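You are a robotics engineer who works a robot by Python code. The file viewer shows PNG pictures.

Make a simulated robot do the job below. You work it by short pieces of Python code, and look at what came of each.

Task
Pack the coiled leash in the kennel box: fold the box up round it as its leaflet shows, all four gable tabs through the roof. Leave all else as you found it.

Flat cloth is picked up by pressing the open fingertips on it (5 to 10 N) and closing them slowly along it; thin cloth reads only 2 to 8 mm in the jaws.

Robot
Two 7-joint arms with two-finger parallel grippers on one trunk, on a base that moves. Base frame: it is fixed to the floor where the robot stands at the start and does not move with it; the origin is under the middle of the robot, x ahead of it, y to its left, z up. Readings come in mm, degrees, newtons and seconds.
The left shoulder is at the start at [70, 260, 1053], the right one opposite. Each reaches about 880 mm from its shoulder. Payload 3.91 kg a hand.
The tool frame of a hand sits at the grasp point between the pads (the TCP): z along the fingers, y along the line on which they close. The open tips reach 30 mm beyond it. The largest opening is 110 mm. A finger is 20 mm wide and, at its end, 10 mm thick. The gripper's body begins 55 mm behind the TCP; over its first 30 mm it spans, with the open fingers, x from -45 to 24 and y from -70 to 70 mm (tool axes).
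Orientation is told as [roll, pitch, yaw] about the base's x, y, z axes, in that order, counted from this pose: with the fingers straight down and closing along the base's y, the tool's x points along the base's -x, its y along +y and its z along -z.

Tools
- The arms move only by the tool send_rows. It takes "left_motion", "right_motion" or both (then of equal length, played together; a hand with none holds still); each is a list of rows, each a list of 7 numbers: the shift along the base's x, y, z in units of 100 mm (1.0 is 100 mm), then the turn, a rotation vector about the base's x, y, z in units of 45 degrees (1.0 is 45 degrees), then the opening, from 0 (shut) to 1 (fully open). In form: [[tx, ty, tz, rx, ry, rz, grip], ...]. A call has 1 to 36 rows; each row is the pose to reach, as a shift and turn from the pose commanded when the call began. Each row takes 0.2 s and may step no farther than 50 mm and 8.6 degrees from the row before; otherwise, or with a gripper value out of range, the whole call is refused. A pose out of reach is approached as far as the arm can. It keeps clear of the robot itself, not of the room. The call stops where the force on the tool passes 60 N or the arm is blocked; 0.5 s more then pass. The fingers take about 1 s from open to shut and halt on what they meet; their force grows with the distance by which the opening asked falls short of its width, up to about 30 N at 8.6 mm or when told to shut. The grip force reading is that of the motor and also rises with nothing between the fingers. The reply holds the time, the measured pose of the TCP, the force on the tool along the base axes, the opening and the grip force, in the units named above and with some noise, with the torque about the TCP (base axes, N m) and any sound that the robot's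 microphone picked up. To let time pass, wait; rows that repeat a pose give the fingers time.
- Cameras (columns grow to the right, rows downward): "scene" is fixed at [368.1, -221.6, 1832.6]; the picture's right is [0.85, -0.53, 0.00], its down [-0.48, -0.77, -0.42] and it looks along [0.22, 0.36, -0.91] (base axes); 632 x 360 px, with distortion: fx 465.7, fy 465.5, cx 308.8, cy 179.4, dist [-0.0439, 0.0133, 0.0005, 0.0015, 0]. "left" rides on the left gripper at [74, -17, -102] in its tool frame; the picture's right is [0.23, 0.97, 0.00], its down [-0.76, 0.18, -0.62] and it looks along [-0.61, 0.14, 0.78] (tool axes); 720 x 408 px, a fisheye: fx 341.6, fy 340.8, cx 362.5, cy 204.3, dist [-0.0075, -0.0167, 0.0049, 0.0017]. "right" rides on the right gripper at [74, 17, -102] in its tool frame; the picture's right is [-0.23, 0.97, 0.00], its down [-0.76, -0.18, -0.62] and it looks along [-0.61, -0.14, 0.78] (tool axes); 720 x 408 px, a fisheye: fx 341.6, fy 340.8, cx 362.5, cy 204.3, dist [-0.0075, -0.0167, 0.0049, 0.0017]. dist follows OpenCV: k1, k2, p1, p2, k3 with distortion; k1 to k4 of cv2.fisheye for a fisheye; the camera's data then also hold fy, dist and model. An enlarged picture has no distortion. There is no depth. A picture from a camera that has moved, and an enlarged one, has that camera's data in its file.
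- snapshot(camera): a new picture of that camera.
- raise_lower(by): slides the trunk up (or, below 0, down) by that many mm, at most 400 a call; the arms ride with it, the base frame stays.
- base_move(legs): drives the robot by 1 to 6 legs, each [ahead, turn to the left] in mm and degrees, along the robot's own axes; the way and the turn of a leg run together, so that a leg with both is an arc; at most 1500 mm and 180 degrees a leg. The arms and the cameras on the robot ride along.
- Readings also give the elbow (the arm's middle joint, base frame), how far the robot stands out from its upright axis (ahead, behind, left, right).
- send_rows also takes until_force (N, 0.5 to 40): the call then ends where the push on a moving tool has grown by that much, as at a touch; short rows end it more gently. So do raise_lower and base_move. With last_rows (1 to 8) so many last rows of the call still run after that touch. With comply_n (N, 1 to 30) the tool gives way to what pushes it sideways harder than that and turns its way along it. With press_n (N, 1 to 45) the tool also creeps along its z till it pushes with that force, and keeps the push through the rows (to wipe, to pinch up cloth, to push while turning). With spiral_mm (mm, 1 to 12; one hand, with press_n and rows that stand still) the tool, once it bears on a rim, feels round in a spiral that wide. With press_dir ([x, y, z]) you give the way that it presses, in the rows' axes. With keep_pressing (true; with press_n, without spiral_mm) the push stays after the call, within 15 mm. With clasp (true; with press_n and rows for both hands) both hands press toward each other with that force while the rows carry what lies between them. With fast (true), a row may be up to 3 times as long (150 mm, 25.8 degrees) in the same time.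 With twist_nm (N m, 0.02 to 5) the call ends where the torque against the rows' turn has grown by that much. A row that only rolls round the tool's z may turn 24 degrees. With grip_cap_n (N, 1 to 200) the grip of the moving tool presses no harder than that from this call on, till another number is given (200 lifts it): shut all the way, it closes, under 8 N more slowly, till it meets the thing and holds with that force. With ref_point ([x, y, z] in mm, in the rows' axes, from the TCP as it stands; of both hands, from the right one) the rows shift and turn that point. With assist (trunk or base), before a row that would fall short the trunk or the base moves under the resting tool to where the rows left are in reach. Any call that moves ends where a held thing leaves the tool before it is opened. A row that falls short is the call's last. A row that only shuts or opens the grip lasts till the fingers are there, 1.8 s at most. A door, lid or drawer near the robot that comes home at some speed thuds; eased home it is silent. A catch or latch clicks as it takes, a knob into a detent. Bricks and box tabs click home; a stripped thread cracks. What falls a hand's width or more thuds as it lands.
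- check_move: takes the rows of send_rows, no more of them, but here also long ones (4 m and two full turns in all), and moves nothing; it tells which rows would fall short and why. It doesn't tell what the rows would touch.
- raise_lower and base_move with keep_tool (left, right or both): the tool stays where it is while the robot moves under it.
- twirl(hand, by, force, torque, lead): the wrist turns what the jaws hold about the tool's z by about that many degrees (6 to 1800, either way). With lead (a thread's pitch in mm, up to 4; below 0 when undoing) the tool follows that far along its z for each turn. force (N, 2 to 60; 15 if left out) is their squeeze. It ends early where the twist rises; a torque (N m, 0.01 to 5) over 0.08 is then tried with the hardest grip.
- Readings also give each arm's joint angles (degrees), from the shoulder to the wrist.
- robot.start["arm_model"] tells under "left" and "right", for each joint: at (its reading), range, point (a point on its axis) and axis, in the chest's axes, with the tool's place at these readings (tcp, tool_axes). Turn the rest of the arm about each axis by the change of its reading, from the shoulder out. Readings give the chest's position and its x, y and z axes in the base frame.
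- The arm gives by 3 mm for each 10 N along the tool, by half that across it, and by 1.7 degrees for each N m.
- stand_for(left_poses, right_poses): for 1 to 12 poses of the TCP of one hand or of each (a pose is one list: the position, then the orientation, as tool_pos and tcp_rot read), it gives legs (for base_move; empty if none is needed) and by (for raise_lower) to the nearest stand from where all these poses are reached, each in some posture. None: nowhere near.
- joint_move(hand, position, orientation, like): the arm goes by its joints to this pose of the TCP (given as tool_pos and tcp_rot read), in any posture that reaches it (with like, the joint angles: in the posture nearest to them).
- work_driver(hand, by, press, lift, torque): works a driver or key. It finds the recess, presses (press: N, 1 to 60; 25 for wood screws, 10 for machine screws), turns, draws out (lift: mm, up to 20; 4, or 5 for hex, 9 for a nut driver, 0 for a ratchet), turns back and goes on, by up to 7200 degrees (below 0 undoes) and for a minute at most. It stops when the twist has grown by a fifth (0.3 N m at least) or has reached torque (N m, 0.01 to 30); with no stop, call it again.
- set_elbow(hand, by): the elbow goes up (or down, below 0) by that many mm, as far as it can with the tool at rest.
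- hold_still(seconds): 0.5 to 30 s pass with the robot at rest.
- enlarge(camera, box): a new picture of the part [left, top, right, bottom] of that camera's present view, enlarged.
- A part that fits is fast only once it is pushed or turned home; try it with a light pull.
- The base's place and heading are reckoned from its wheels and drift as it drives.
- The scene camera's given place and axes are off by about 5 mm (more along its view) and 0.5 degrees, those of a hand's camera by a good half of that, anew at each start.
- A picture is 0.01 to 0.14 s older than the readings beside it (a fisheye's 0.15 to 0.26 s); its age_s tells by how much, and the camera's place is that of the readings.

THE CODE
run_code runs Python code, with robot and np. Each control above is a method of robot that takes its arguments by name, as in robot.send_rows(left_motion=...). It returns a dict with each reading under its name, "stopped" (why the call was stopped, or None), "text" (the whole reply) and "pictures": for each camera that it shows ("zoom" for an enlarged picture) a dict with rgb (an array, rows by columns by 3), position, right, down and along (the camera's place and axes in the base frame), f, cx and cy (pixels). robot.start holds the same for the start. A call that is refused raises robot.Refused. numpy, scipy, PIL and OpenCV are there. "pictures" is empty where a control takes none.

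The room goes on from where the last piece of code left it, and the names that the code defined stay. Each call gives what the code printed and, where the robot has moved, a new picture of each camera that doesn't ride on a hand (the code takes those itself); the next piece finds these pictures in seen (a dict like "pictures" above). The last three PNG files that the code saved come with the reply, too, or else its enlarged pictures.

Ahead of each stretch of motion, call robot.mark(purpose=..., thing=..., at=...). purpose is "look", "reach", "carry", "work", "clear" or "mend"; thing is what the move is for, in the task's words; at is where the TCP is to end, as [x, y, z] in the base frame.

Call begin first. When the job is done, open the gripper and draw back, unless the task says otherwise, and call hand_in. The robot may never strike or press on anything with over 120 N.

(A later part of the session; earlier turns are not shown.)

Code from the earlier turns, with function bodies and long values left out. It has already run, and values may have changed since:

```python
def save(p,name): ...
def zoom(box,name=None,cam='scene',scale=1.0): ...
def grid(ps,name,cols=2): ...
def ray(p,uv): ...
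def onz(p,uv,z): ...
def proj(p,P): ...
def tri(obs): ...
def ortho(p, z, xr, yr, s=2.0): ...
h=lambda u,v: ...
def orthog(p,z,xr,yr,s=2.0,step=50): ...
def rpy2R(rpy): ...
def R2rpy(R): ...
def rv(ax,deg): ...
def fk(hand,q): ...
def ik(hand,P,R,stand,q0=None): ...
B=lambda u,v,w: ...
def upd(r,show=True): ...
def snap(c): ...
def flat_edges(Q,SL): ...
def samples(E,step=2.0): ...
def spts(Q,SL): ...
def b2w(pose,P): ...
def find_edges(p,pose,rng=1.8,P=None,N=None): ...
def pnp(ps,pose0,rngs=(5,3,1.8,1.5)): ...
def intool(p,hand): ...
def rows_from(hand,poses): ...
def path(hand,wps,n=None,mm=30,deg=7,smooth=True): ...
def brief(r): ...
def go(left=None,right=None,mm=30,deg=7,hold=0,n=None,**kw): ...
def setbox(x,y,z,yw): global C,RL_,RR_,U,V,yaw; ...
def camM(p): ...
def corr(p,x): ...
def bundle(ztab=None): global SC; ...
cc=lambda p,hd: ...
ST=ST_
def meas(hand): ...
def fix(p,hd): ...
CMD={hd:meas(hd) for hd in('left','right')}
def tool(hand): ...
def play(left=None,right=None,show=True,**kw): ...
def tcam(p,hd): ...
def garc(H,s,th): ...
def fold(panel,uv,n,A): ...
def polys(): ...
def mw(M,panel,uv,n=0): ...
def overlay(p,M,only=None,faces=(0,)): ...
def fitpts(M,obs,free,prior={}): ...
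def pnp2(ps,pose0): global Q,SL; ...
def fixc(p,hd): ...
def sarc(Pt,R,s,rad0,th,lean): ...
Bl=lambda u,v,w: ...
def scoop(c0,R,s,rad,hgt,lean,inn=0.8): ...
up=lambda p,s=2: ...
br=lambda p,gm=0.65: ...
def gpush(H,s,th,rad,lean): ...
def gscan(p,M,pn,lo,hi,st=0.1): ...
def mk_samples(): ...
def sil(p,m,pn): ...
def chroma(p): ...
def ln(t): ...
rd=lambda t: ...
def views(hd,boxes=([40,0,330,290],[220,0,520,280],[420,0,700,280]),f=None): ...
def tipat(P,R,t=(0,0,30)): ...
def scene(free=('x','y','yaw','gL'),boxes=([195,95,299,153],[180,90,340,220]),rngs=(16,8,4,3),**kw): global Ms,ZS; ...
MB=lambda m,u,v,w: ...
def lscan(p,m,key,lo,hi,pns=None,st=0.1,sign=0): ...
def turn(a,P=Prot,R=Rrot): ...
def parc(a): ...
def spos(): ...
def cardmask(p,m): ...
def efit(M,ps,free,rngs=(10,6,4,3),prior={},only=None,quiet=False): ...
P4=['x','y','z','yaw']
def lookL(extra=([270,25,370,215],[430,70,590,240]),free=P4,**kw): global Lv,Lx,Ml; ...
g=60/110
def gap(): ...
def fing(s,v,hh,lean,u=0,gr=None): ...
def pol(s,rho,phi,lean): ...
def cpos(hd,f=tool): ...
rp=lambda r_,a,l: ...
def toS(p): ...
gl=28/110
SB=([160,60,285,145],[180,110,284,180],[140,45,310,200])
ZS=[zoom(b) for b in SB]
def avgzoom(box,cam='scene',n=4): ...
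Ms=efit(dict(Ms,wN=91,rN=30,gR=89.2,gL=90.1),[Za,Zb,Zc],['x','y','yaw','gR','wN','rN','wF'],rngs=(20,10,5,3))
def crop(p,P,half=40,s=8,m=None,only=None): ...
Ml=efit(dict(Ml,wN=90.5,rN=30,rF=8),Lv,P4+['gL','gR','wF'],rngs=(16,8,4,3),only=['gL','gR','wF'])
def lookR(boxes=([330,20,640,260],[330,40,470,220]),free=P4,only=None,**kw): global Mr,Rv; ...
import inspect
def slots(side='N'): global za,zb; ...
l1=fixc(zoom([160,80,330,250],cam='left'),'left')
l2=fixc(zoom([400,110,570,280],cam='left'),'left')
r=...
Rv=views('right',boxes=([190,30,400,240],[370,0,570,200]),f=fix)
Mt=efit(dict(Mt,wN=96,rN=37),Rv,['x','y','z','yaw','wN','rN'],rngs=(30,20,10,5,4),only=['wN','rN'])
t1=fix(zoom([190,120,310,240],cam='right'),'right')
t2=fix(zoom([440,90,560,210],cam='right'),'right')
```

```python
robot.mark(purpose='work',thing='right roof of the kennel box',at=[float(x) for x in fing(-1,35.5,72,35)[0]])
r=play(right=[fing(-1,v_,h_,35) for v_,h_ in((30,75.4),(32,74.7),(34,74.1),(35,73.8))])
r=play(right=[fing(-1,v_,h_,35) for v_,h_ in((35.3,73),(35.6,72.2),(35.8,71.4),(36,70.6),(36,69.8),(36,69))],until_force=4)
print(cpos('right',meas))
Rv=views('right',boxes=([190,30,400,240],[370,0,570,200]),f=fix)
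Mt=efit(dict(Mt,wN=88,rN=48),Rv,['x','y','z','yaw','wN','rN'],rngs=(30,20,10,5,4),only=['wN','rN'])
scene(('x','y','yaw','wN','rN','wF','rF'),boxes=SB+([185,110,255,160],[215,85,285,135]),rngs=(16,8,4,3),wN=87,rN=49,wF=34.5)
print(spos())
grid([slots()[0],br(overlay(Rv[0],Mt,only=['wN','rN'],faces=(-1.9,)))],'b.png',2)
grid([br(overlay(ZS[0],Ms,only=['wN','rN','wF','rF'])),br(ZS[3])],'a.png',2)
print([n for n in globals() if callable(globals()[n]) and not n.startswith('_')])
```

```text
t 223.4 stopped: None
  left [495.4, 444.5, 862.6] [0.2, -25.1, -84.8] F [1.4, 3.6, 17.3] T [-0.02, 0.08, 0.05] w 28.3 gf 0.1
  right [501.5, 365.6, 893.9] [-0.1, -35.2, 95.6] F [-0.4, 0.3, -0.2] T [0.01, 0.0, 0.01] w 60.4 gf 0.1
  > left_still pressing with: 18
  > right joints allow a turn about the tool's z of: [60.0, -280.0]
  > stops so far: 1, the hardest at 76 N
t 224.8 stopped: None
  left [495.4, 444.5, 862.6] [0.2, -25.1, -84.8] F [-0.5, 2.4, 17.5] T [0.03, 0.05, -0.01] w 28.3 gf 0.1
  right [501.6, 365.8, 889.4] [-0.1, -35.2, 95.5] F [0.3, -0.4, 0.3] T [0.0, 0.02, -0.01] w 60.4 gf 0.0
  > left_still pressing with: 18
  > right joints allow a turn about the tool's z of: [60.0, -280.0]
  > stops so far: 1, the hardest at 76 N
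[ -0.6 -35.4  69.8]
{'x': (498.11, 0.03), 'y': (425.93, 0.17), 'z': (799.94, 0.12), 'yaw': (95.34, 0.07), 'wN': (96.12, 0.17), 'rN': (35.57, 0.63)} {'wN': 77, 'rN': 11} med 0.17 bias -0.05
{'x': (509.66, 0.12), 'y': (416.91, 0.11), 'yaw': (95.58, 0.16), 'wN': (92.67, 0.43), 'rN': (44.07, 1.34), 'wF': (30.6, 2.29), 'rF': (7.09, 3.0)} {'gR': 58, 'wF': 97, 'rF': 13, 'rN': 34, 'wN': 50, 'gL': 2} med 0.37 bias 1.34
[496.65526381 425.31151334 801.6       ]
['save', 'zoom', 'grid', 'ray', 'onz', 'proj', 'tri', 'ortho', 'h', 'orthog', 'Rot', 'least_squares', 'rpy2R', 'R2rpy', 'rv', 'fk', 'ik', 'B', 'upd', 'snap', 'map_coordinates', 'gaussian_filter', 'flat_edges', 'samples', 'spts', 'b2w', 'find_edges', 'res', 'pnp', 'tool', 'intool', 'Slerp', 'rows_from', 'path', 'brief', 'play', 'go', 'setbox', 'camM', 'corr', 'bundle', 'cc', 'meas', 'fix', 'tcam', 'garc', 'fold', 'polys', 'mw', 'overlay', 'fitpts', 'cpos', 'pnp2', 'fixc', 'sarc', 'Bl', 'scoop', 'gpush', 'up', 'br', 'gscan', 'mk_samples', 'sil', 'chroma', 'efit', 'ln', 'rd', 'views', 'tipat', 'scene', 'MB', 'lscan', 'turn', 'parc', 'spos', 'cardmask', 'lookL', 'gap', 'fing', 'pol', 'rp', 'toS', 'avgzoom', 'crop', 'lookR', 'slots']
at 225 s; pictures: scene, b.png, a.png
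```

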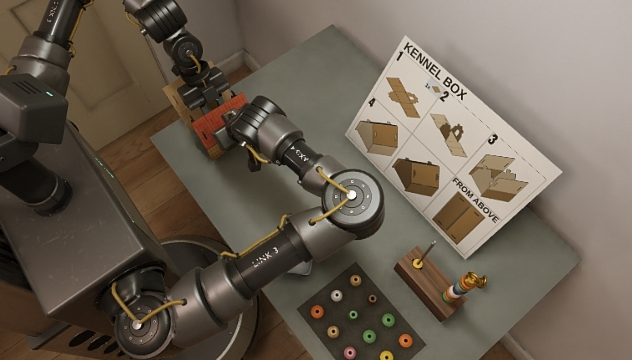

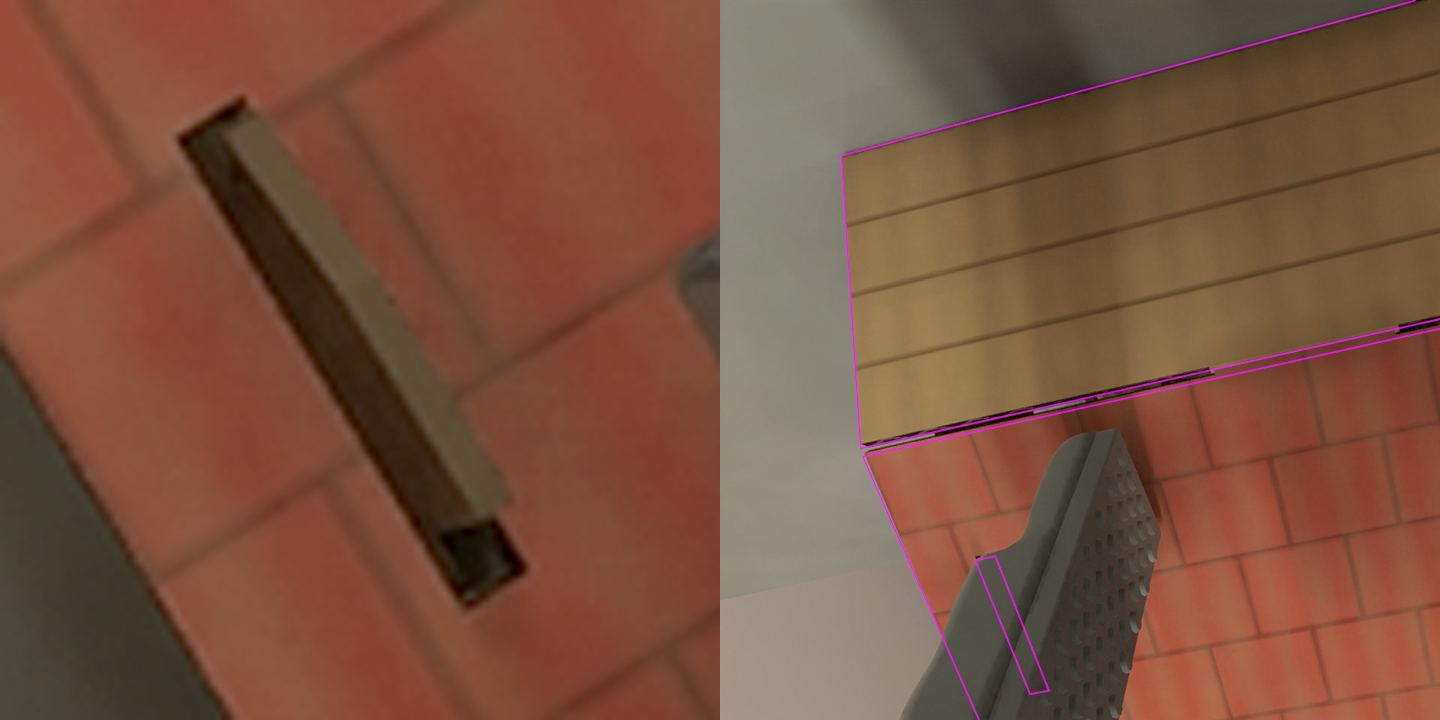

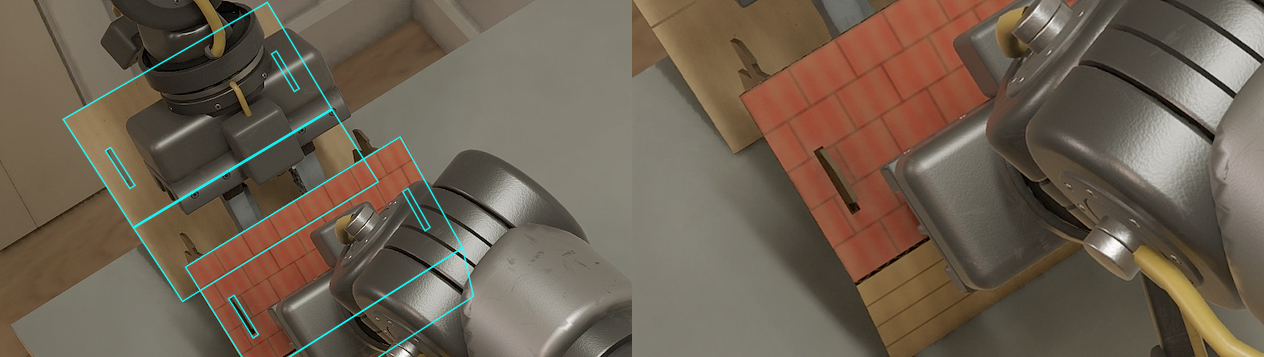

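```python
S=snap('scene')
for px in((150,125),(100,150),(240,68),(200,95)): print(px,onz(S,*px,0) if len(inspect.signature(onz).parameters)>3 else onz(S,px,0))
def roofpt(w_,r_,d,off=0.5):
    a=np.radians(w_); b=np.radians(w_+r_)
    return 53.7+53.7*np.cos(a)+d*np.cos(b)+off*np.sin(b), 53.7*np.sin(a)+d*np.sin(b)-off*np.cos(b)
print(cpos('left'),cpos('left',meas))
print('edge',roofpt(34.5,8,75.3),roofpt(31,7,75.3))
for w_,r_ in((34.5,8),(45,11),(55,14),(65,18),(75,22),(85,26),(92,29),(96,31),(96,36)): print(w_,r_,np.round(roofpt(w_,r_,24),1),np.round(roofpt(w_,r_,75.3),1))
wl=[fing(1,-3,47,25,gr=gl),fing(1,22,88,25,gr=gl),fing(1,70,112,28,gr=gl),fing(1,140,118,38),fing(1,178,98,48),fing(1,180,68,55),fing(1,155,46,55),fing(1,126,33,55)]
rows=rows_from('left',path('left',wl,mm=30))
print(len(rows)); print(robot.check_move(left_motion=rows)['text'])
print(ST['left_joints'] if 'left_joints' in ST else [k for k in ST])
zoom([0,0,316,180],'a.png',scale=2)
```

```text
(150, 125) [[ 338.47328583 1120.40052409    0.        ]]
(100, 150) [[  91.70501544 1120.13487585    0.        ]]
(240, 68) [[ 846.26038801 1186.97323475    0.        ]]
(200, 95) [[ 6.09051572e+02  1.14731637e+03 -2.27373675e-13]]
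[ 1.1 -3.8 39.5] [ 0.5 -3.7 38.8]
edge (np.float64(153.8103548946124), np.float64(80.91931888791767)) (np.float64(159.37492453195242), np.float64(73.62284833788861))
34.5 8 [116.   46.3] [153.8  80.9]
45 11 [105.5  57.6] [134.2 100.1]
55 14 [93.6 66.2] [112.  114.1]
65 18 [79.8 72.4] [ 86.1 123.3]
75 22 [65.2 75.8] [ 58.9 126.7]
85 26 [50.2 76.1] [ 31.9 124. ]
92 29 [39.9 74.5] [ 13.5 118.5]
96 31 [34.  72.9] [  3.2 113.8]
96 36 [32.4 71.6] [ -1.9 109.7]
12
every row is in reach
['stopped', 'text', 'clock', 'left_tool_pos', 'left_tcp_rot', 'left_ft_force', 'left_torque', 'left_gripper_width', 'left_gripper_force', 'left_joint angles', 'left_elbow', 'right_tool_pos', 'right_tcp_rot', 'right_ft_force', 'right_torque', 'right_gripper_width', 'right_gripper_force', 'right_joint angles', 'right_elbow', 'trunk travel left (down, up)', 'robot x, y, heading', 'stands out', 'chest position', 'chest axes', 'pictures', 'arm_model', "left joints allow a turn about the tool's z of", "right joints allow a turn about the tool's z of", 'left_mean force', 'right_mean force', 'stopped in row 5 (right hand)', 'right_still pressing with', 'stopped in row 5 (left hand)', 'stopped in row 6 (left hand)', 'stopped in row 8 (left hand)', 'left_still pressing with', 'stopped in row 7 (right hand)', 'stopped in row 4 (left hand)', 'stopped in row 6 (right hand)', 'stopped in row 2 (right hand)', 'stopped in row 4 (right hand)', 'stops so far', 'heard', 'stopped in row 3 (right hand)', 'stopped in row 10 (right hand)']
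at 225 s; pictures: scene, a.png
```

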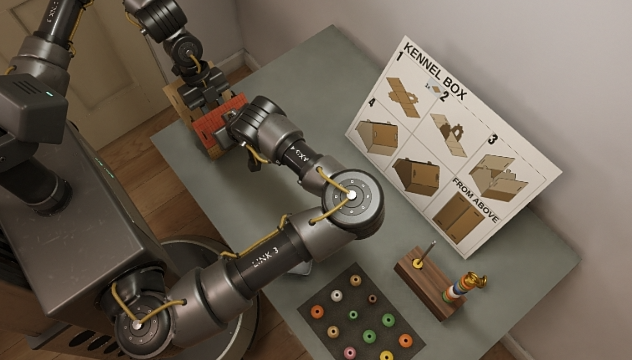

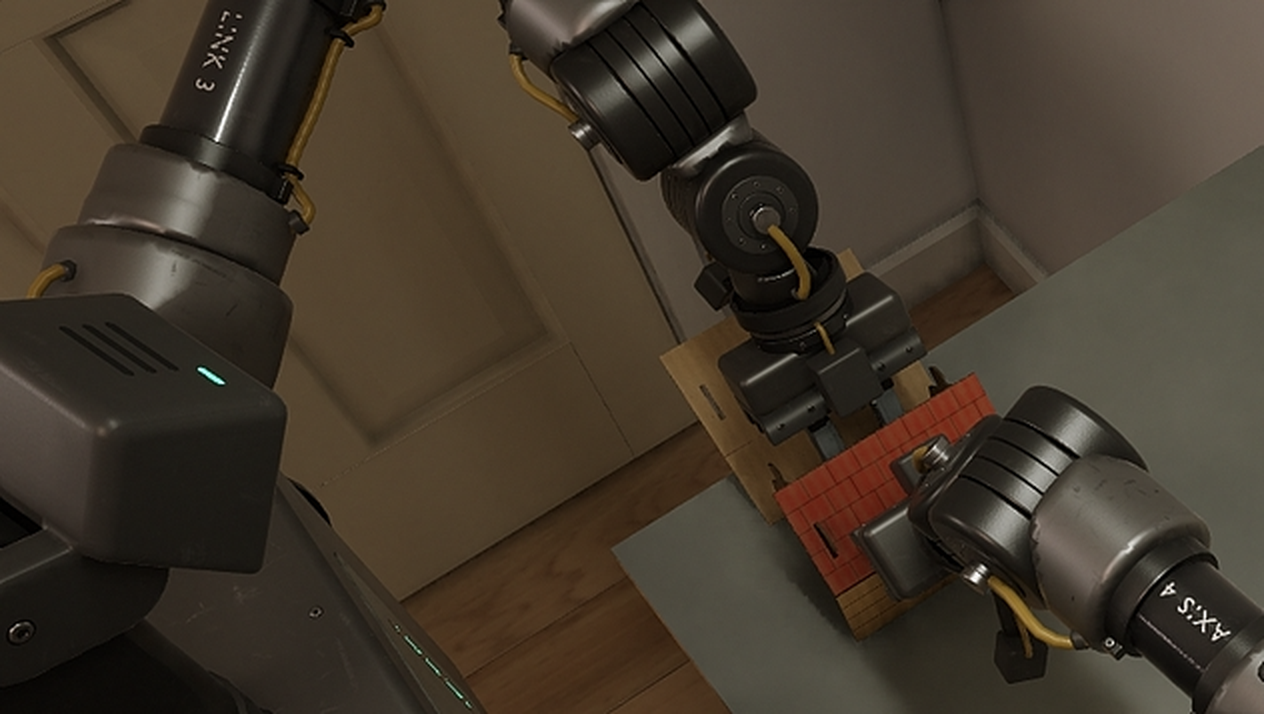

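```python
robot.mark(purpose='work',thing='kennel box (hold it down by its right roof)',at=[float(x) for x in fing(-1,35,66,35)[0]])
r=play(right=[fing(-1,36-0.3*t_,69-t_,35) for t_ in(1,2,2.7,3.4,4.1,4.8,5.5,6.2)],until_force=4.5)
print(cpos('right',meas))
robot.mark(purpose='reach',thing='left roof of the kennel box',at=[float(x) for x in wl[-1][0]])
P0,R0=tool('left')
first=[(P0+[0,0,4],R0,gl),(P0+[0,0,12],R0,gl)]
keep=CMD['left']; CMD['left']=first[-1][:2]; rest=path('left',wl[1:],mm=28); CMD['left']=keep
r=play(left=first+rest)
print(ST['left_elbow'])
scene(('x','y','yaw','wN','rN','wF','rF'),boxes=SB+([185,110,255,160],[215,85,285,135]),rngs=(16,8,4,3),wF=34.5,rF=6)
print(spos())
grid([br(overlay(ZS[0],Ms)),br(ZS[2]),snap('left'),snap('right')],'a.png',2)
```

```text
t 226.1 stopped: stopped in row 4 (right hand): the force on the tool changed by as much as was asked; the commanded pose now lies on the row's line, as far along as the tool got
  left [495.4, 444.5, 862.6] [0.2, -25.1, -84.8] F [-0.1, 1.6, 18.0] T [0.03, 0.07, 0.02] w 28.3 gf 0.1
  right [501.9, 365.6, 887.9] [-0.2, -35.2, 95.6] F [0.1, 0.2, 0.6] T [0.02, 0.0, 0.02] w 60.4 gf 0.0
  > left_still pressing with: 18
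  > right joints allow a turn about the tool's z of: [60.0, -280.0]
  > stops so far: 1, the hardest at 76 N
  > stopped in row 4 (right hand): the force on the tool changed by as much as was asked; the commanded pose now lies on the row's line, as far along as the tool got
[ -0.3 -35.7  68.3]
t 229.7 stopped: None
  left [480.0, 579.8, 833.5] [0.4, -55.1, -85.1] F [0.2, -0.4, 0.6] T [-0.02, -0.02, 0.0] w 59.5 gf 0.1
  right [502.7, 365.4, 887.9] [-0.1, -35.2, 95.5] F [-0.1, -0.2, -0.1] T [0.03, 0.0, 0.0] w 60.4 gf 0.0
  > left joints allow a turn about the tool's z of: [220.0, -120.0]
  > stops so far: 1, the hardest at 76 N
[235.2, 890.5, 1061.9]
{'x': (509.83, 0.11), 'y': (417.88, 0.11), 'yaw': (95.77, 0.1), 'wN': (92.55, 0.4), 'rN': (44.4, 1.33), 'wF': (30.75, 1.21), 'rF': (7.24, 1.98)} {'gR': 61, 'wF': 101, 'rF': 61, 'rN': 36, 'wN': 58, 'gL': 1} med 0.37 bias 1.43
[496.8305554  426.28443725 801.6       ]
at 230 s; pictures: scene, a.png
```

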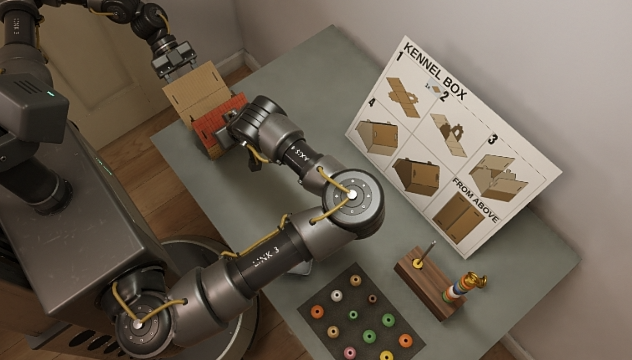

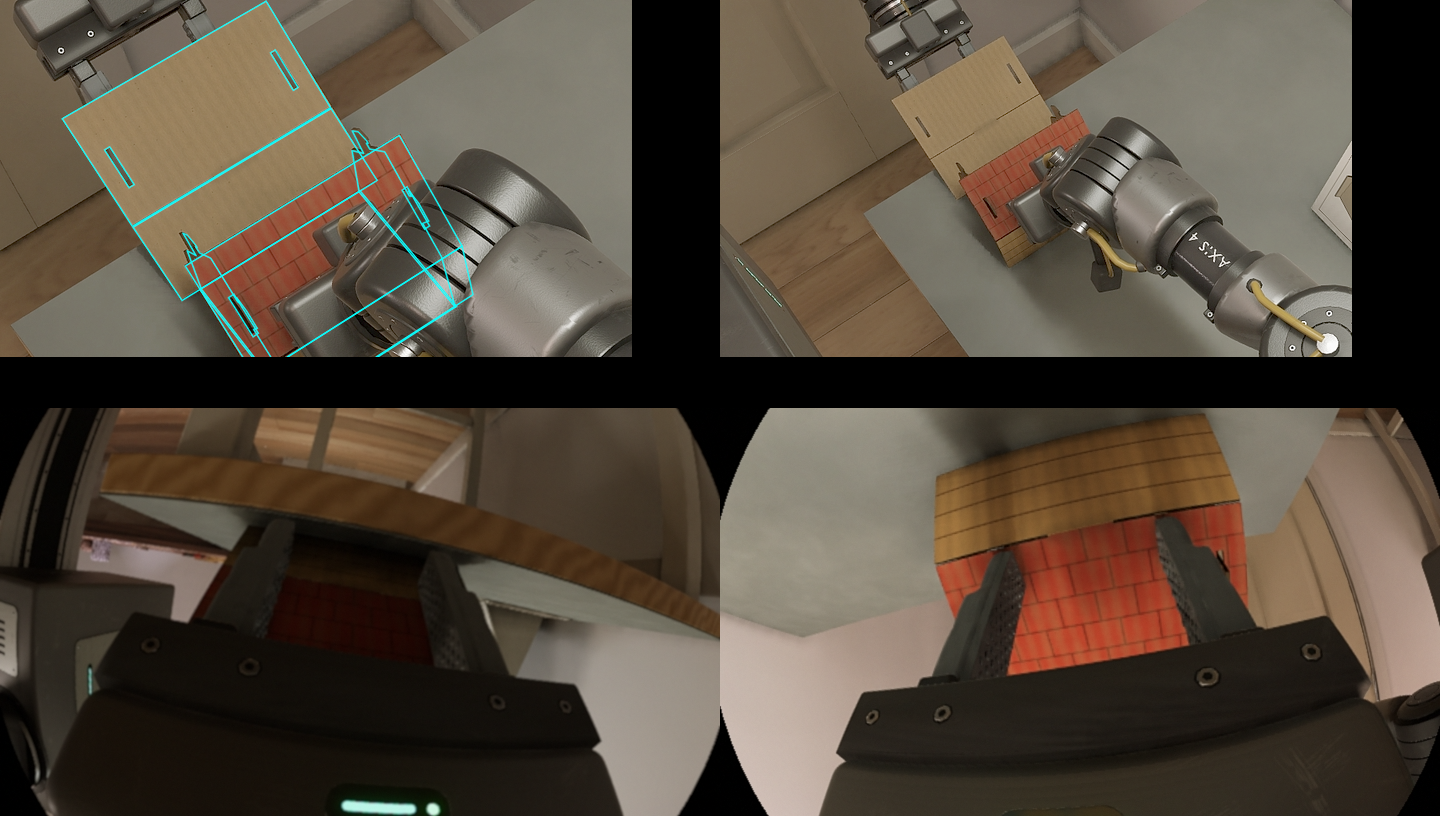

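```python
lp=lambda w_,r_,l_=35,d=24:fing(1,*roofpt(w_,r_,d),l_)
robot.mark(purpose='work',thing='left wall and roof of the kennel box',at=[float(x) for x in lp(96,36)[0]])
L=[fing(1,122,39,55)]+[lp(*a) for a in((34.5,8,55),(41,10,53),(48,12,50),(55,14,47),(62,17,43),(69,19.5,39),(75,22,36),(79,23.5,35),(81,24.3,35),(81,24.3,35))]
P0,R0=tool('right'); Rr_=[(P0+[0,0,-0.8],R0,g)]*len(L)
r=play(left=L,right=Rr_)
print(cpos('left',meas),cpos('right',meas))
Lv=views('left',boxes=([170,20,380,230],[340,60,550,270]),f=fix)
Mq=efit(dict(Mt,wF=81,rF=24,x=497,y=427.5,z=802),Lv,['x','y','z','yaw','wF','rF'],rngs=(40,30,20,10,5,4),only=['wF','rF'])
z1=zoom([175,85,265,145])
grid([br(overlay(x,Mq,only=['wF','rF'],faces=(-1.9,))) for x in Lv],'b.png',2)
grid([br(overlay(z1,dict(Ms,wF=Mq['wF'],rF=Mq['rF']),only=['rF','rN'])),br(z1),snap('left'),snap('right')],'a.png',2)
```

```text
t 232.1 stopped: None
  left [491.9, 507.9, 895.9] [-0.2, -35.0, -84.5] F [-0.4, 0.4, -0.1] T [-0.01, 0.0, 0.06] w 59.5 gf 0.1
  right [503.3, 365.2, 888.5] [-0.1, -35.2, 95.5] F [0.7, -0.5, 1.7] T [-0.04, -0.05, -0.01] w 60.1 gf 0.1
  > left joints allow a turn about the tool's z of: [250.0, -90.0]
  > right joints allow a turn about the tool's z of: [60.0, -280.0]
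  > stops so far: 1, the hardest at 76 N
[ 2.7 56.1 76.2] [  1.  -36.2  68.9]
{'x': (498.85, 0.07), 'y': (429.28, 0.14), 'z': (799.76, 0.34), 'yaw': (95.53, 0.15), 'wF': (79.68, 0.16), 'rF': (31.73, 0.41)} {'wF': 52, 'rF': 43} med 0.1 bias -0.67
at 232 s; pictures: scene, b.png, a.png
```

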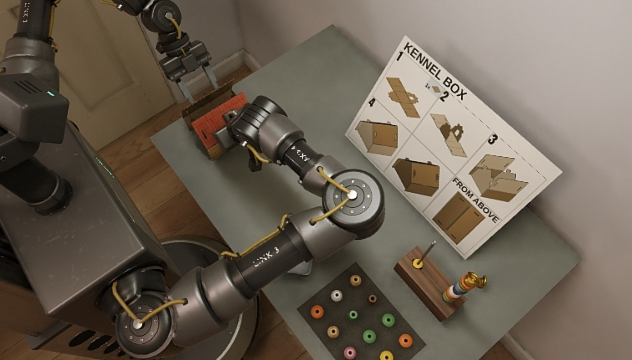

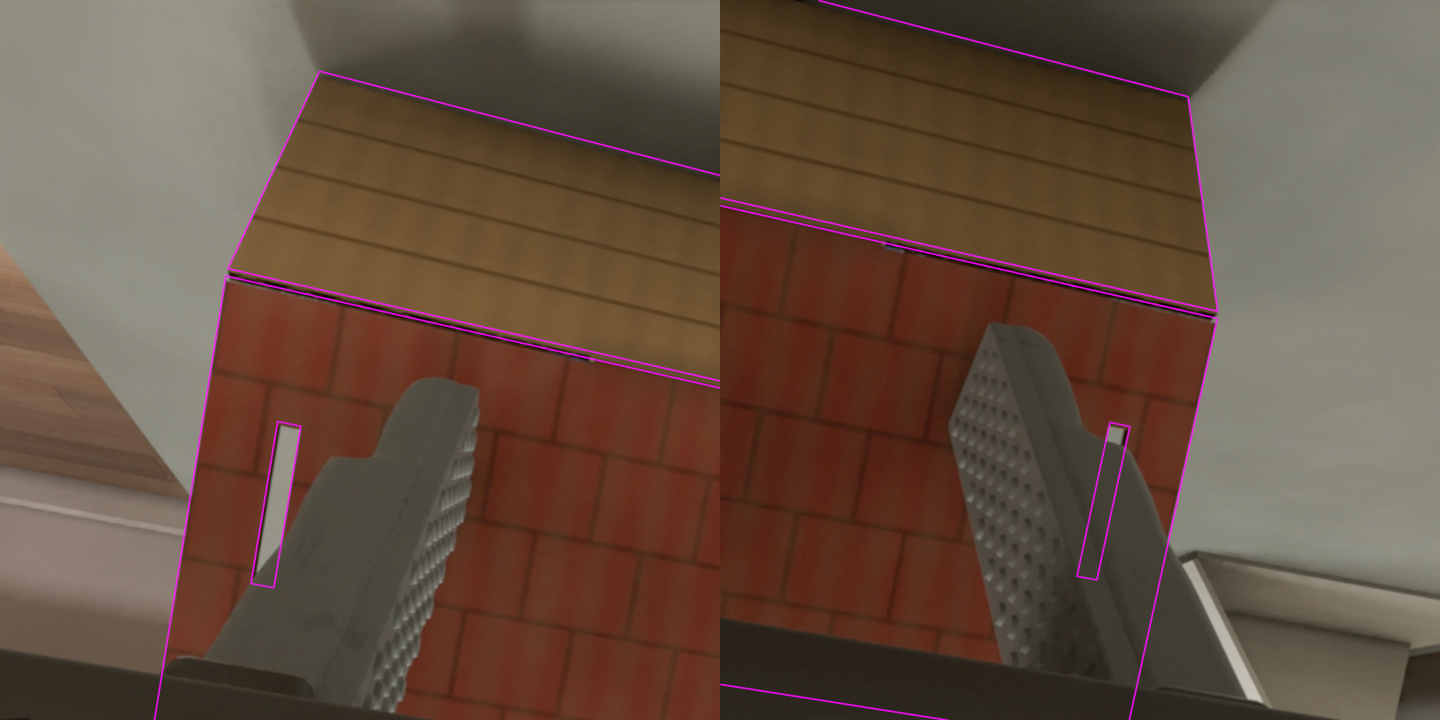

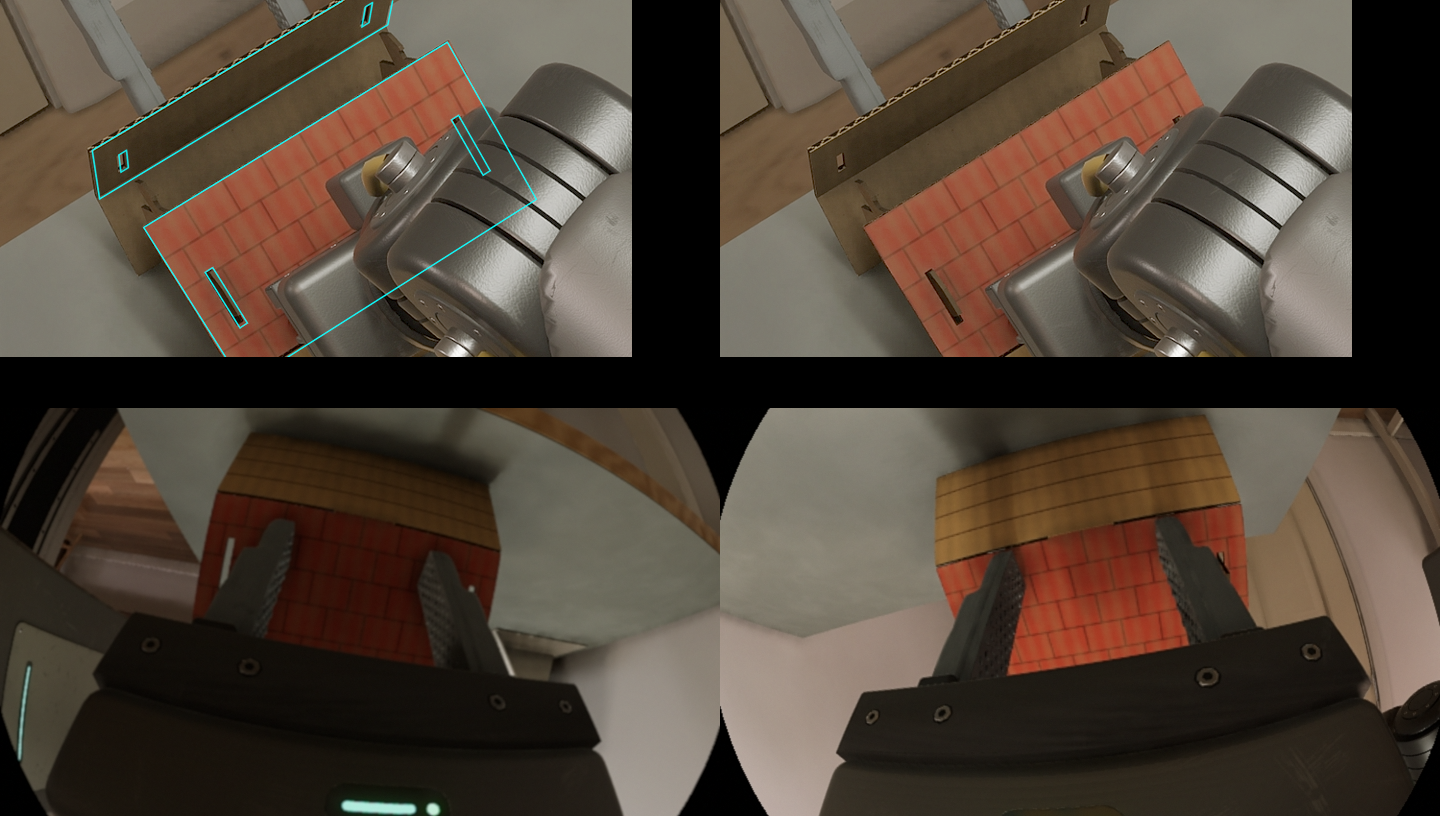

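```python
r=play(left=[fing(1,v_,h_,35,u=1) for v_,h_ in((53,76.2),(49,76.1),(45,75.8),(41.5,75.3),(38.5,74.6),(36.3,73.9),(34.6,73.2),(33.3,72.5),(32.3,71.9),(31.3,71.3),(30.5,70.8),(30.5,70.8),(30.5,70.8))],until_force=4)
def lookQ(**kw):
    global Lv,Mq,Rv,Mt
    print(cpos('left',meas),cpos('right',meas))
    Lv=views('left',boxes=([160,10,380,230],[340,50,560,270]),f=fix)
    Mq=efit(dict(Mq,**kw),Lv,['x','y','z','yaw','wF','rF'],rngs=(40,30,20,10,5,4),only=['wF','rF'])
    Rv=views('right',boxes=([190,30,400,240],[370,0,570,200]),f=fix)
    Mt=efit(Mt,Rv,['x','y','z','yaw','wN','rN'],rngs=(30,20,10,5,4),only=['wN','rN'])
    z1=zoom([175,85,265,145])
    grid([br(overlay(x,Mq,only=['wF'],faces=(-1.9,))) for x in Lv],'b.png',2)
    grid([br(up(z1,2))],'a.png',1)
lookQ(wF=95,rF=34)
```

```text
t 233.6 stopped: stopped in row 5 (left hand): the force on the tool changed by as much as was asked; the commanded pose now lies on the row's line, as far along as the tool got
  left [492.2, 497.8, 896.9] [-0.2, -35.0, -84.5] F [-0.6, 1.3, 0.7] T [-0.02, 0.01, 0.02] w 59.7 gf 0.0
  right [503.3, 365.1, 888.5] [-0.1, -35.2, 95.5] F [0.1, -1.2, 0.5] T [0.0, -0.03, -0.01] w 60.4 gf 0.1
  > left joints allow a turn about the tool's z of: [250.0, -90.0]
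  > stops so far: 1, the hardest at 76 N
  > stopped in row 5 (left hand): the force on the tool changed by as much as was asked; the commanded pose now lies on the row's line, as far along as the tool got
[ 2.1 46.  77.2] [  1.  -36.3  68.9]
{'x': (497.99, 0.05), 'y': (429.91, 0.12), 'z': (800.42, 0.21), 'yaw': (95.38, 0.13), 'wF': (78.7, 0.15), 'rF': (51.32, 0.37)} {'wF': 51, 'rF': 51} med 0.17 bias -0.33
{'x': (498.12, 0.03), 'y': (425.73, 0.17), 'z': (802.74, 0.11), 'yaw': (95.61, 0.07), 'wN': (96.07, 0.16), 'rN': (35.8, 0.78)} {'wN': 82, 'rN': 10} med 0.15 bias -0.03
at 234 s; pictures: scene, b.png, a.png
```

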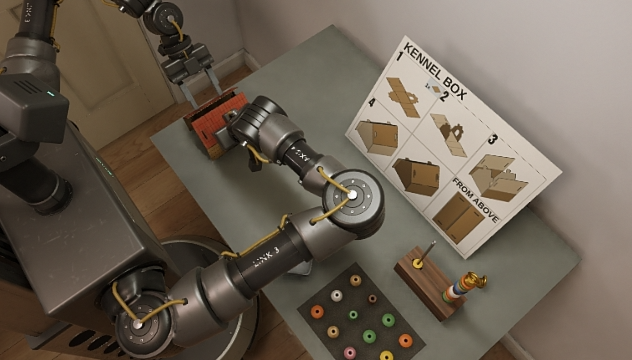

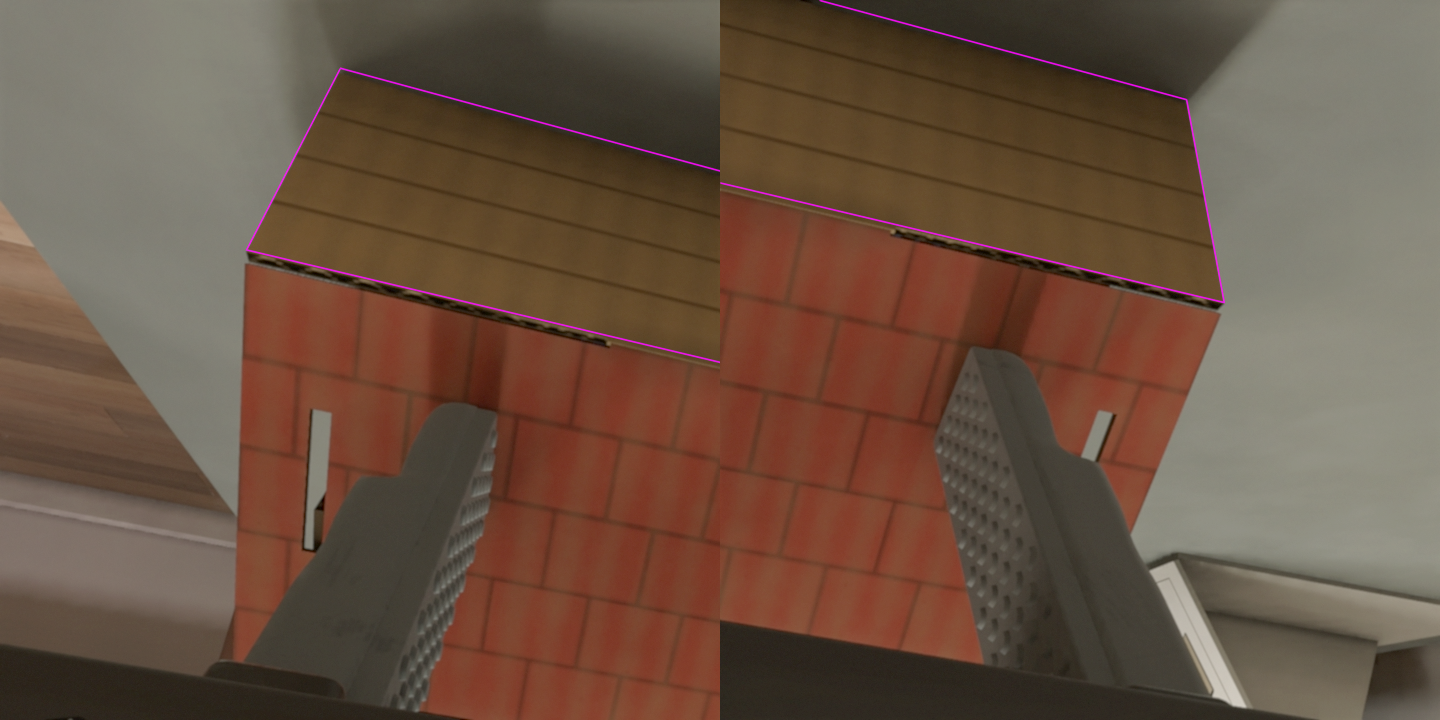

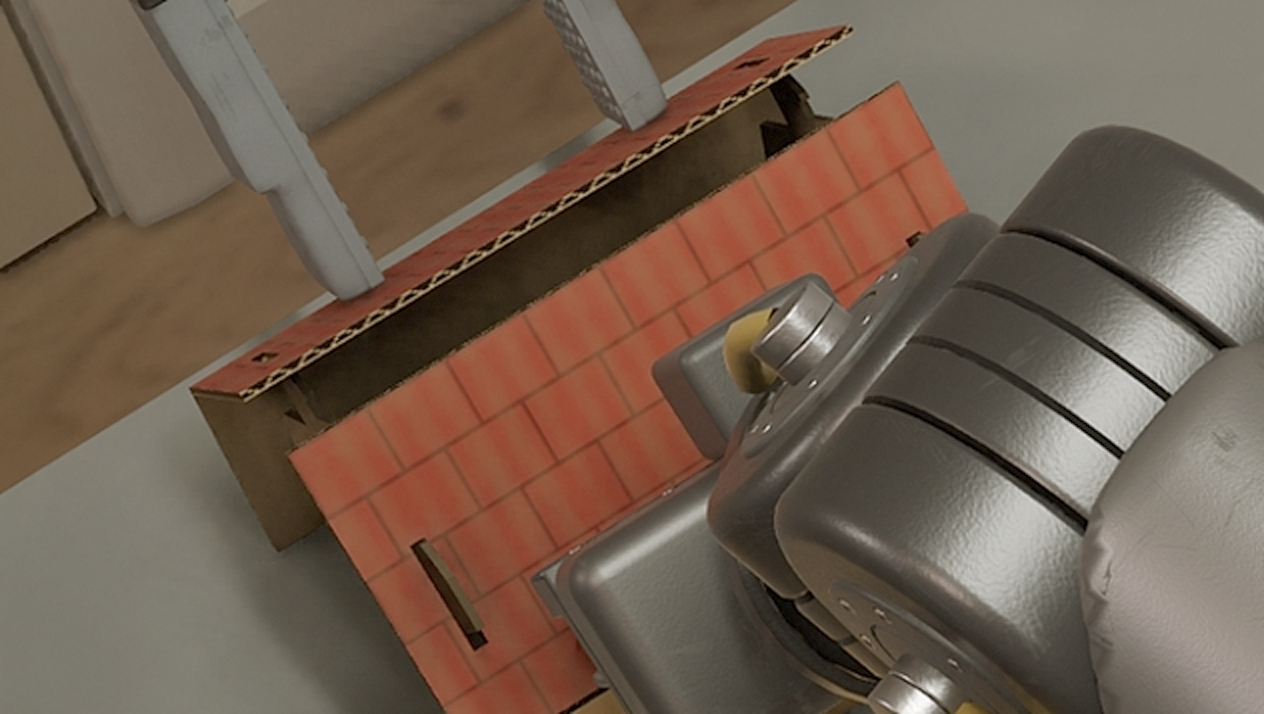

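```python
r=play(left=[fing(1,v_,h_,35,u=1) for v_,h_ in((49,74.7),(55,67.7),(60,61.7),(60.5,59.3),(57,59.5))])
r=play(left=[fing(1,v_,h_,35,u=1) for v_,h_ in((54,59.8),(51,60),(49,60.2),(47.5,60.3),(46.3,60.3),(45.3,60.3),(44.5,60.3),(44.5,60.3),(44.5,60.3))],until_force=4)
lookQ(wF=95,rF=33)
```

```text
t 235.0 stopped: None
  left [491.8, 512.4, 884.3] [0.4, -35.0, -85.3] F [-0.4, 10.1, 11.0] T [-0.09, -0.02, -0.02] w 59.7 gf 0.0
  right [502.9, 363.4, 888.8] [-0.2, -35.0, 95.5] F [0.7, -6.4, 1.5] T [-0.1, 0.0, 0.01] w 60.4 gf 0.1
  > left joints allow a turn about the tool's z of: [250.0, -90.0]
  > stops so far: 1, the hardest at 76 N
t 235.8 stopped: stopped in row 1 (left hand): the force on the tool changed by as much as was asked; the commanded pose now lies on the row's line, as far along as the tool got
  left [492.0, 512.3, 884.6] [0.1, -34.7, -85.2] F [1.5, 2.7, 1.2] T [0.01, -0.05, 0.07] w 59.7 gf 0.8
  right [504.2, 363.5, 887.3] [-0.2, -35.0, 95.5] F [0.2, -2.7, 2.9] T [-0.01, 0.03, -0.03] w 60.2 gf 0.1
  > left joints allow a turn about the tool's z of: [250.0, -90.0]
  > stops so far: 1, the hardest at 76 N
  > stopped in row 1 (left hand): the force on the tool changed by as much as was asked; the commanded pose now lies on the row's line, as far along as the tool got
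[ 3.1 60.6 64.8] [  1.8 -38.   67.6]
{'x': (498.13, 1.22), 'y': (423.9, 0.22), 'z': (803.43, 1.8), 'yaw': (94.29, 1.41), 'wF': (49.08, 3.1), 'rF': (90.53, 5.82)} {'wF': 4, 'rF': 34} med 0.3 bias -0.69
{'x': (499.48, 0.03), 'y': (423.58, 0.17), 'z': (801.13, 0.11), 'yaw': (95.35, 0.07), 'wN': (96.27, 0.16), 'rN': (35.94, 0.81)} {'wN': 84, 'rN': 10} med 0.17 bias -0.04
at 236 s; pictures: scene, b.png, a.png
```

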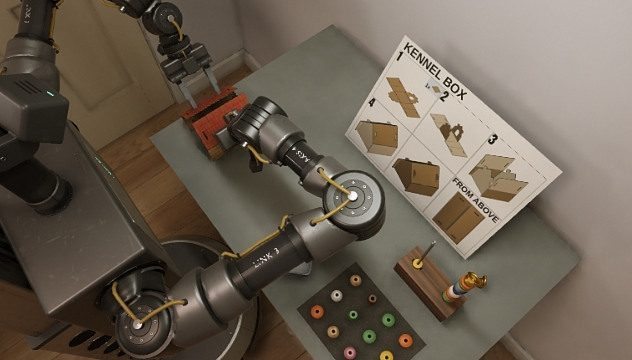

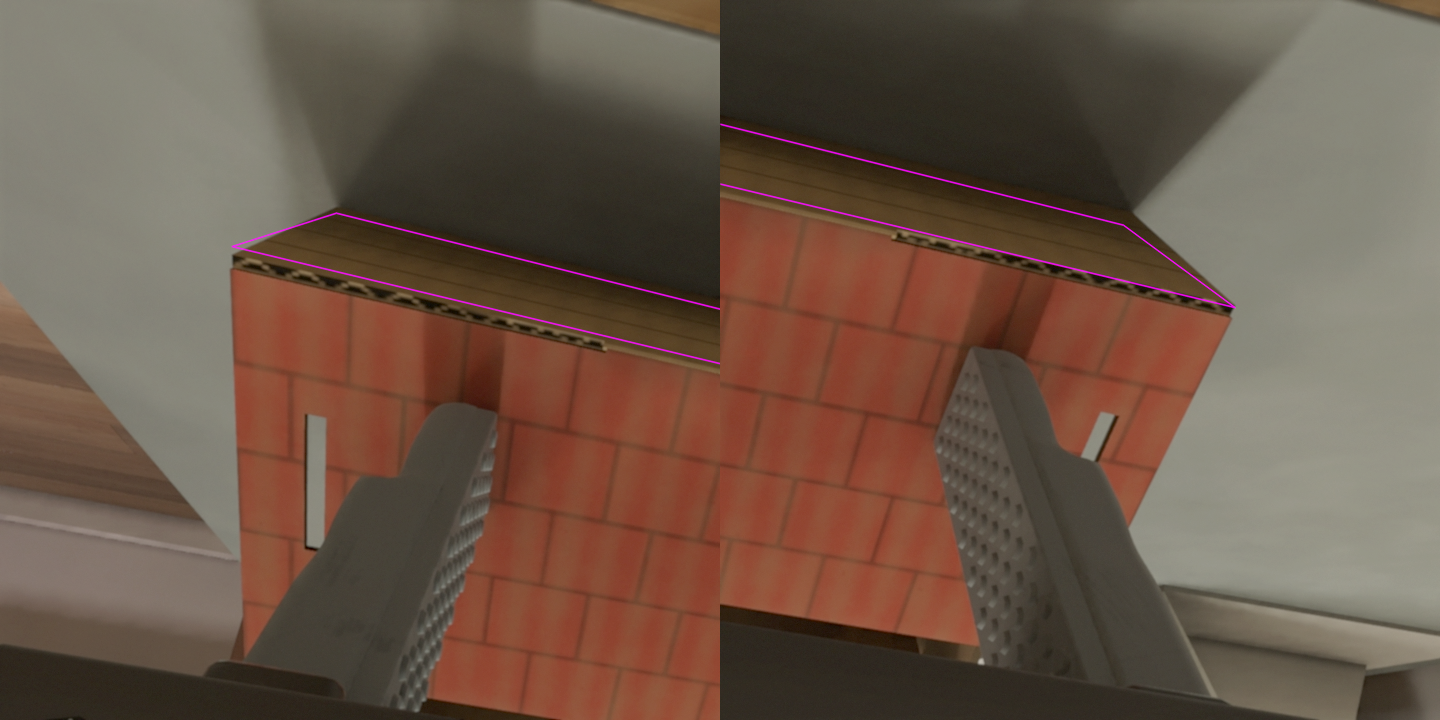

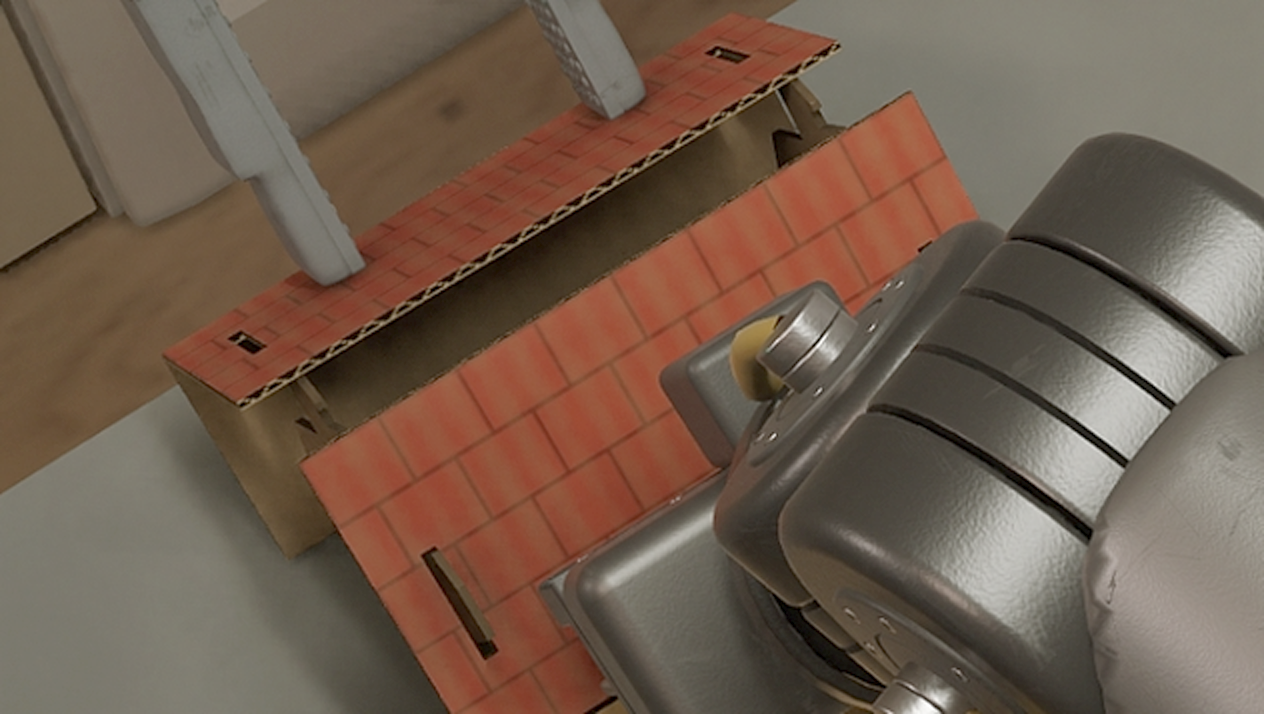

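```python
Mq=efit(dict(Mq,x=499,y=427.5,z=801,yaw=95.3,wF=54,rF=84),Lv,['x','y','z','yaw','wF','rF'],rngs=(30,20,10,5,4),only=['wF','rF'],prior={'z':1,'y':2,'yaw':.3})
scene(('x','y','yaw','wN','rN','wF','rF'),boxes=SB+([185,110,255,160],[215,85,285,135]),rngs=(16,8,4,3),wF=53,rF=85,y=415.5)
print(spos())
grid([br(overlay(x,Mq,only=['wF','rF'],faces=(-1.9,))) for x in Lv],'b.png',2)
grid([br(overlay(ZS[0],Ms,only=['wF','rF','rN','wN']))],'a.png',1)
```

```text
{'x': (498.97, 0.03), 'y': (425.39, 0.11), 'z': (801.72, 0.12), 'yaw': (95.24, 0.04), 'wF': (51.95, 0.1), 'rF': (86.31, 0.32)} {'wF': 52, 'rF': 58} med 0.17 bias -0.21
{'x': (510.38, 0.12), 'y': (414.74, 0.18), 'yaw': (96.0, 0.15), 'wN': (92.91, 0.64), 'rN': (41.2, 1.67), 'wF': (68.21, 0.66), 'rF': (64.7, 0.9)} {'gR': 34, 'wF': 108, 'rF': 51, 'rN': 37, 'wN': 53, 'gL': 2} med 0.57 bias 1.22
[497.38188829 423.14161329 801.6       ]
at 236 s; pictures: b.png, a.png
```

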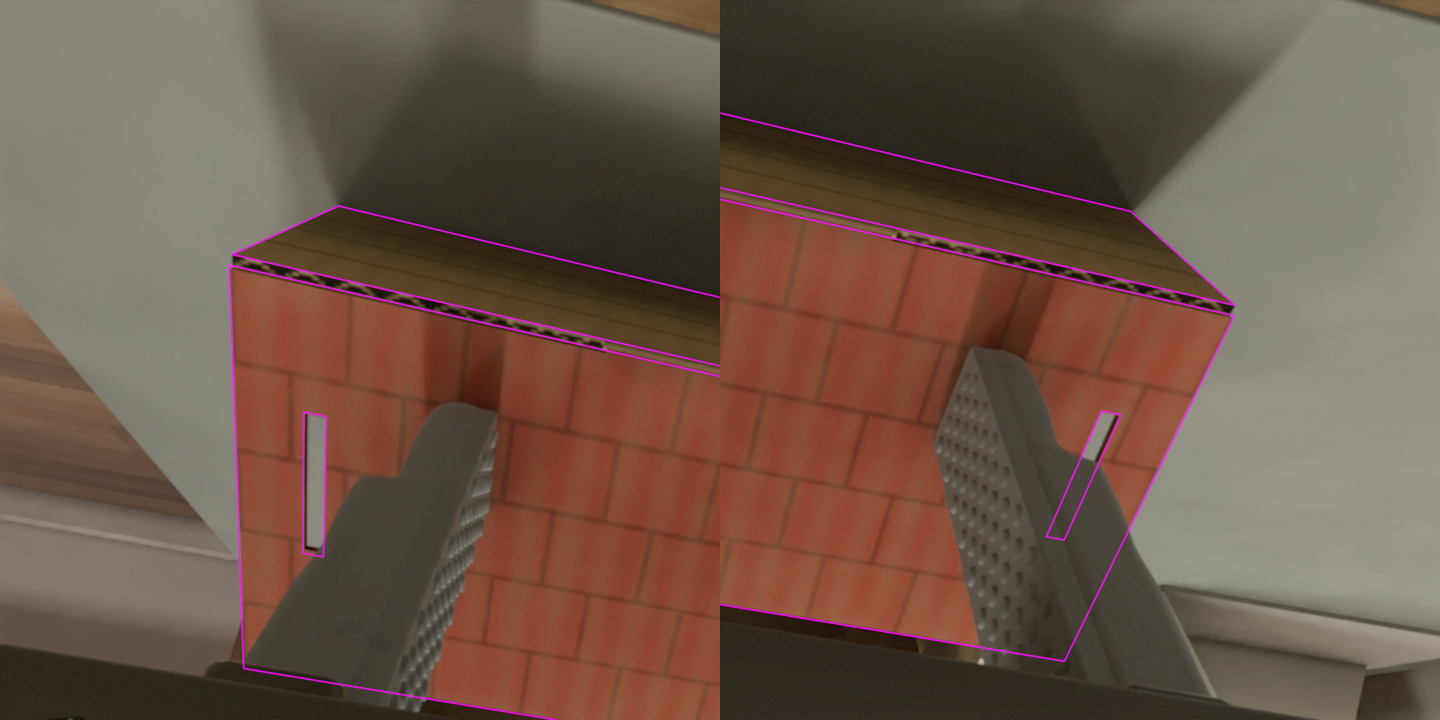

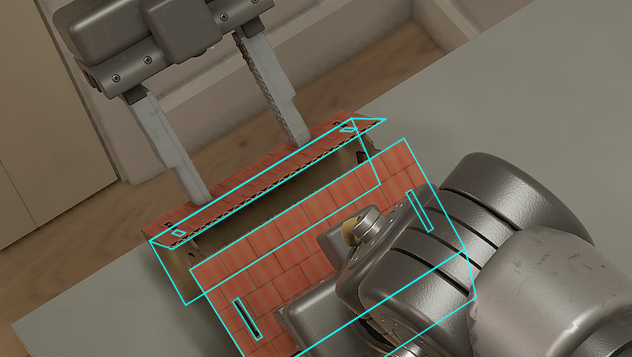

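```python
setbox(498.9,425.4,801.7,5.25)
robot.mark(purpose='mend',thing='left wall of the kennel box',at=[float(x) for x in fing(1,96,26,35)[0]])
r=play(left=[fing(1,v_,h_,35) for v_,h_ in((65,68),(74,73),(90,75),(105,67),(111,50),(107,34),(98,26))])
if not r['stopped'] and np.linalg.norm(r['left_ft_force'])<4:
    robot.mark(purpose='work',thing='left wall and roof of the kennel box',at=[float(x) for x in pol(1,44,94,35)[0]])
    r=play(left=[fing(1,93,26.5,35)]+[pol(1,44,f_,35) for f_ in (39,45,51,57,63,69,75,81,85,87,87,87)],until_force=5)
lookQ(wF=88,rF=40)
```

```text
t 237.6 stopped: None
  left [487.2, 548.6, 843.1] [-0.3, -35.2, -84.5] F [0.8, 0.3, -0.8] T [-0.01, -0.01, 0.0] w 59.7 gf 0.1
  right [503.9, 362.6, 886.7] [-0.2, -35.0, 95.5] F [0.1, -0.6, 0.2] T [0.01, 0.01, 0.02] w 60.3 gf 0.3
  > left joints allow a turn about the tool's z of: [240.0, -100.0]
  > stops so far: 1, the hardest at 76 N
t 240.4 stopped: None
  left [491.6, 508.2, 861.8] [-0.2, -35.2, -84.5] F [0.7, 1.6, 0.3] T [0.04, 0.04, 0.01] w 59.7 gf 0.1
  right [503.9, 362.5, 886.9] [-0.2, -35.0, 95.5] F [0.1, -1.4, 0.3] T [0.0, -0.01, 0.02] w 60.3 gf 0.2
  > left_mean force: [0.24, 1.0, 0.44]
  > right_mean force: [-0.1, -1.27, 0.17]
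  > left joints allow a turn about the tool's z of: [240.0, -90.0]
  > stops so far: 1, the hardest at 76 N
[ 0.3 57.7 42.3] [ -0.8 -37.7  67.3]
{'x': (498.19, 0.42), 'y': (427.33, 0.37), 'z': (800.36, 0.6), 'yaw': (94.75, 1.1), 'wF': (87.74, 0.21), 'rF': (36.54, 1.98)} {'wF': 51, 'rF': 5} med 0.09 bias 0.0
{'x': (498.88, 0.03), 'y': (423.03, 0.17), 'z': (800.98, 0.11), 'yaw': (95.59, 0.07), 'wN': (96.1, 0.16), 'rN': (35.71, 0.8)} {'wN': 84, 'rN': 10} med 0.14 bias -0.03
at 240 s; pictures: scene, b.png, a.png
```

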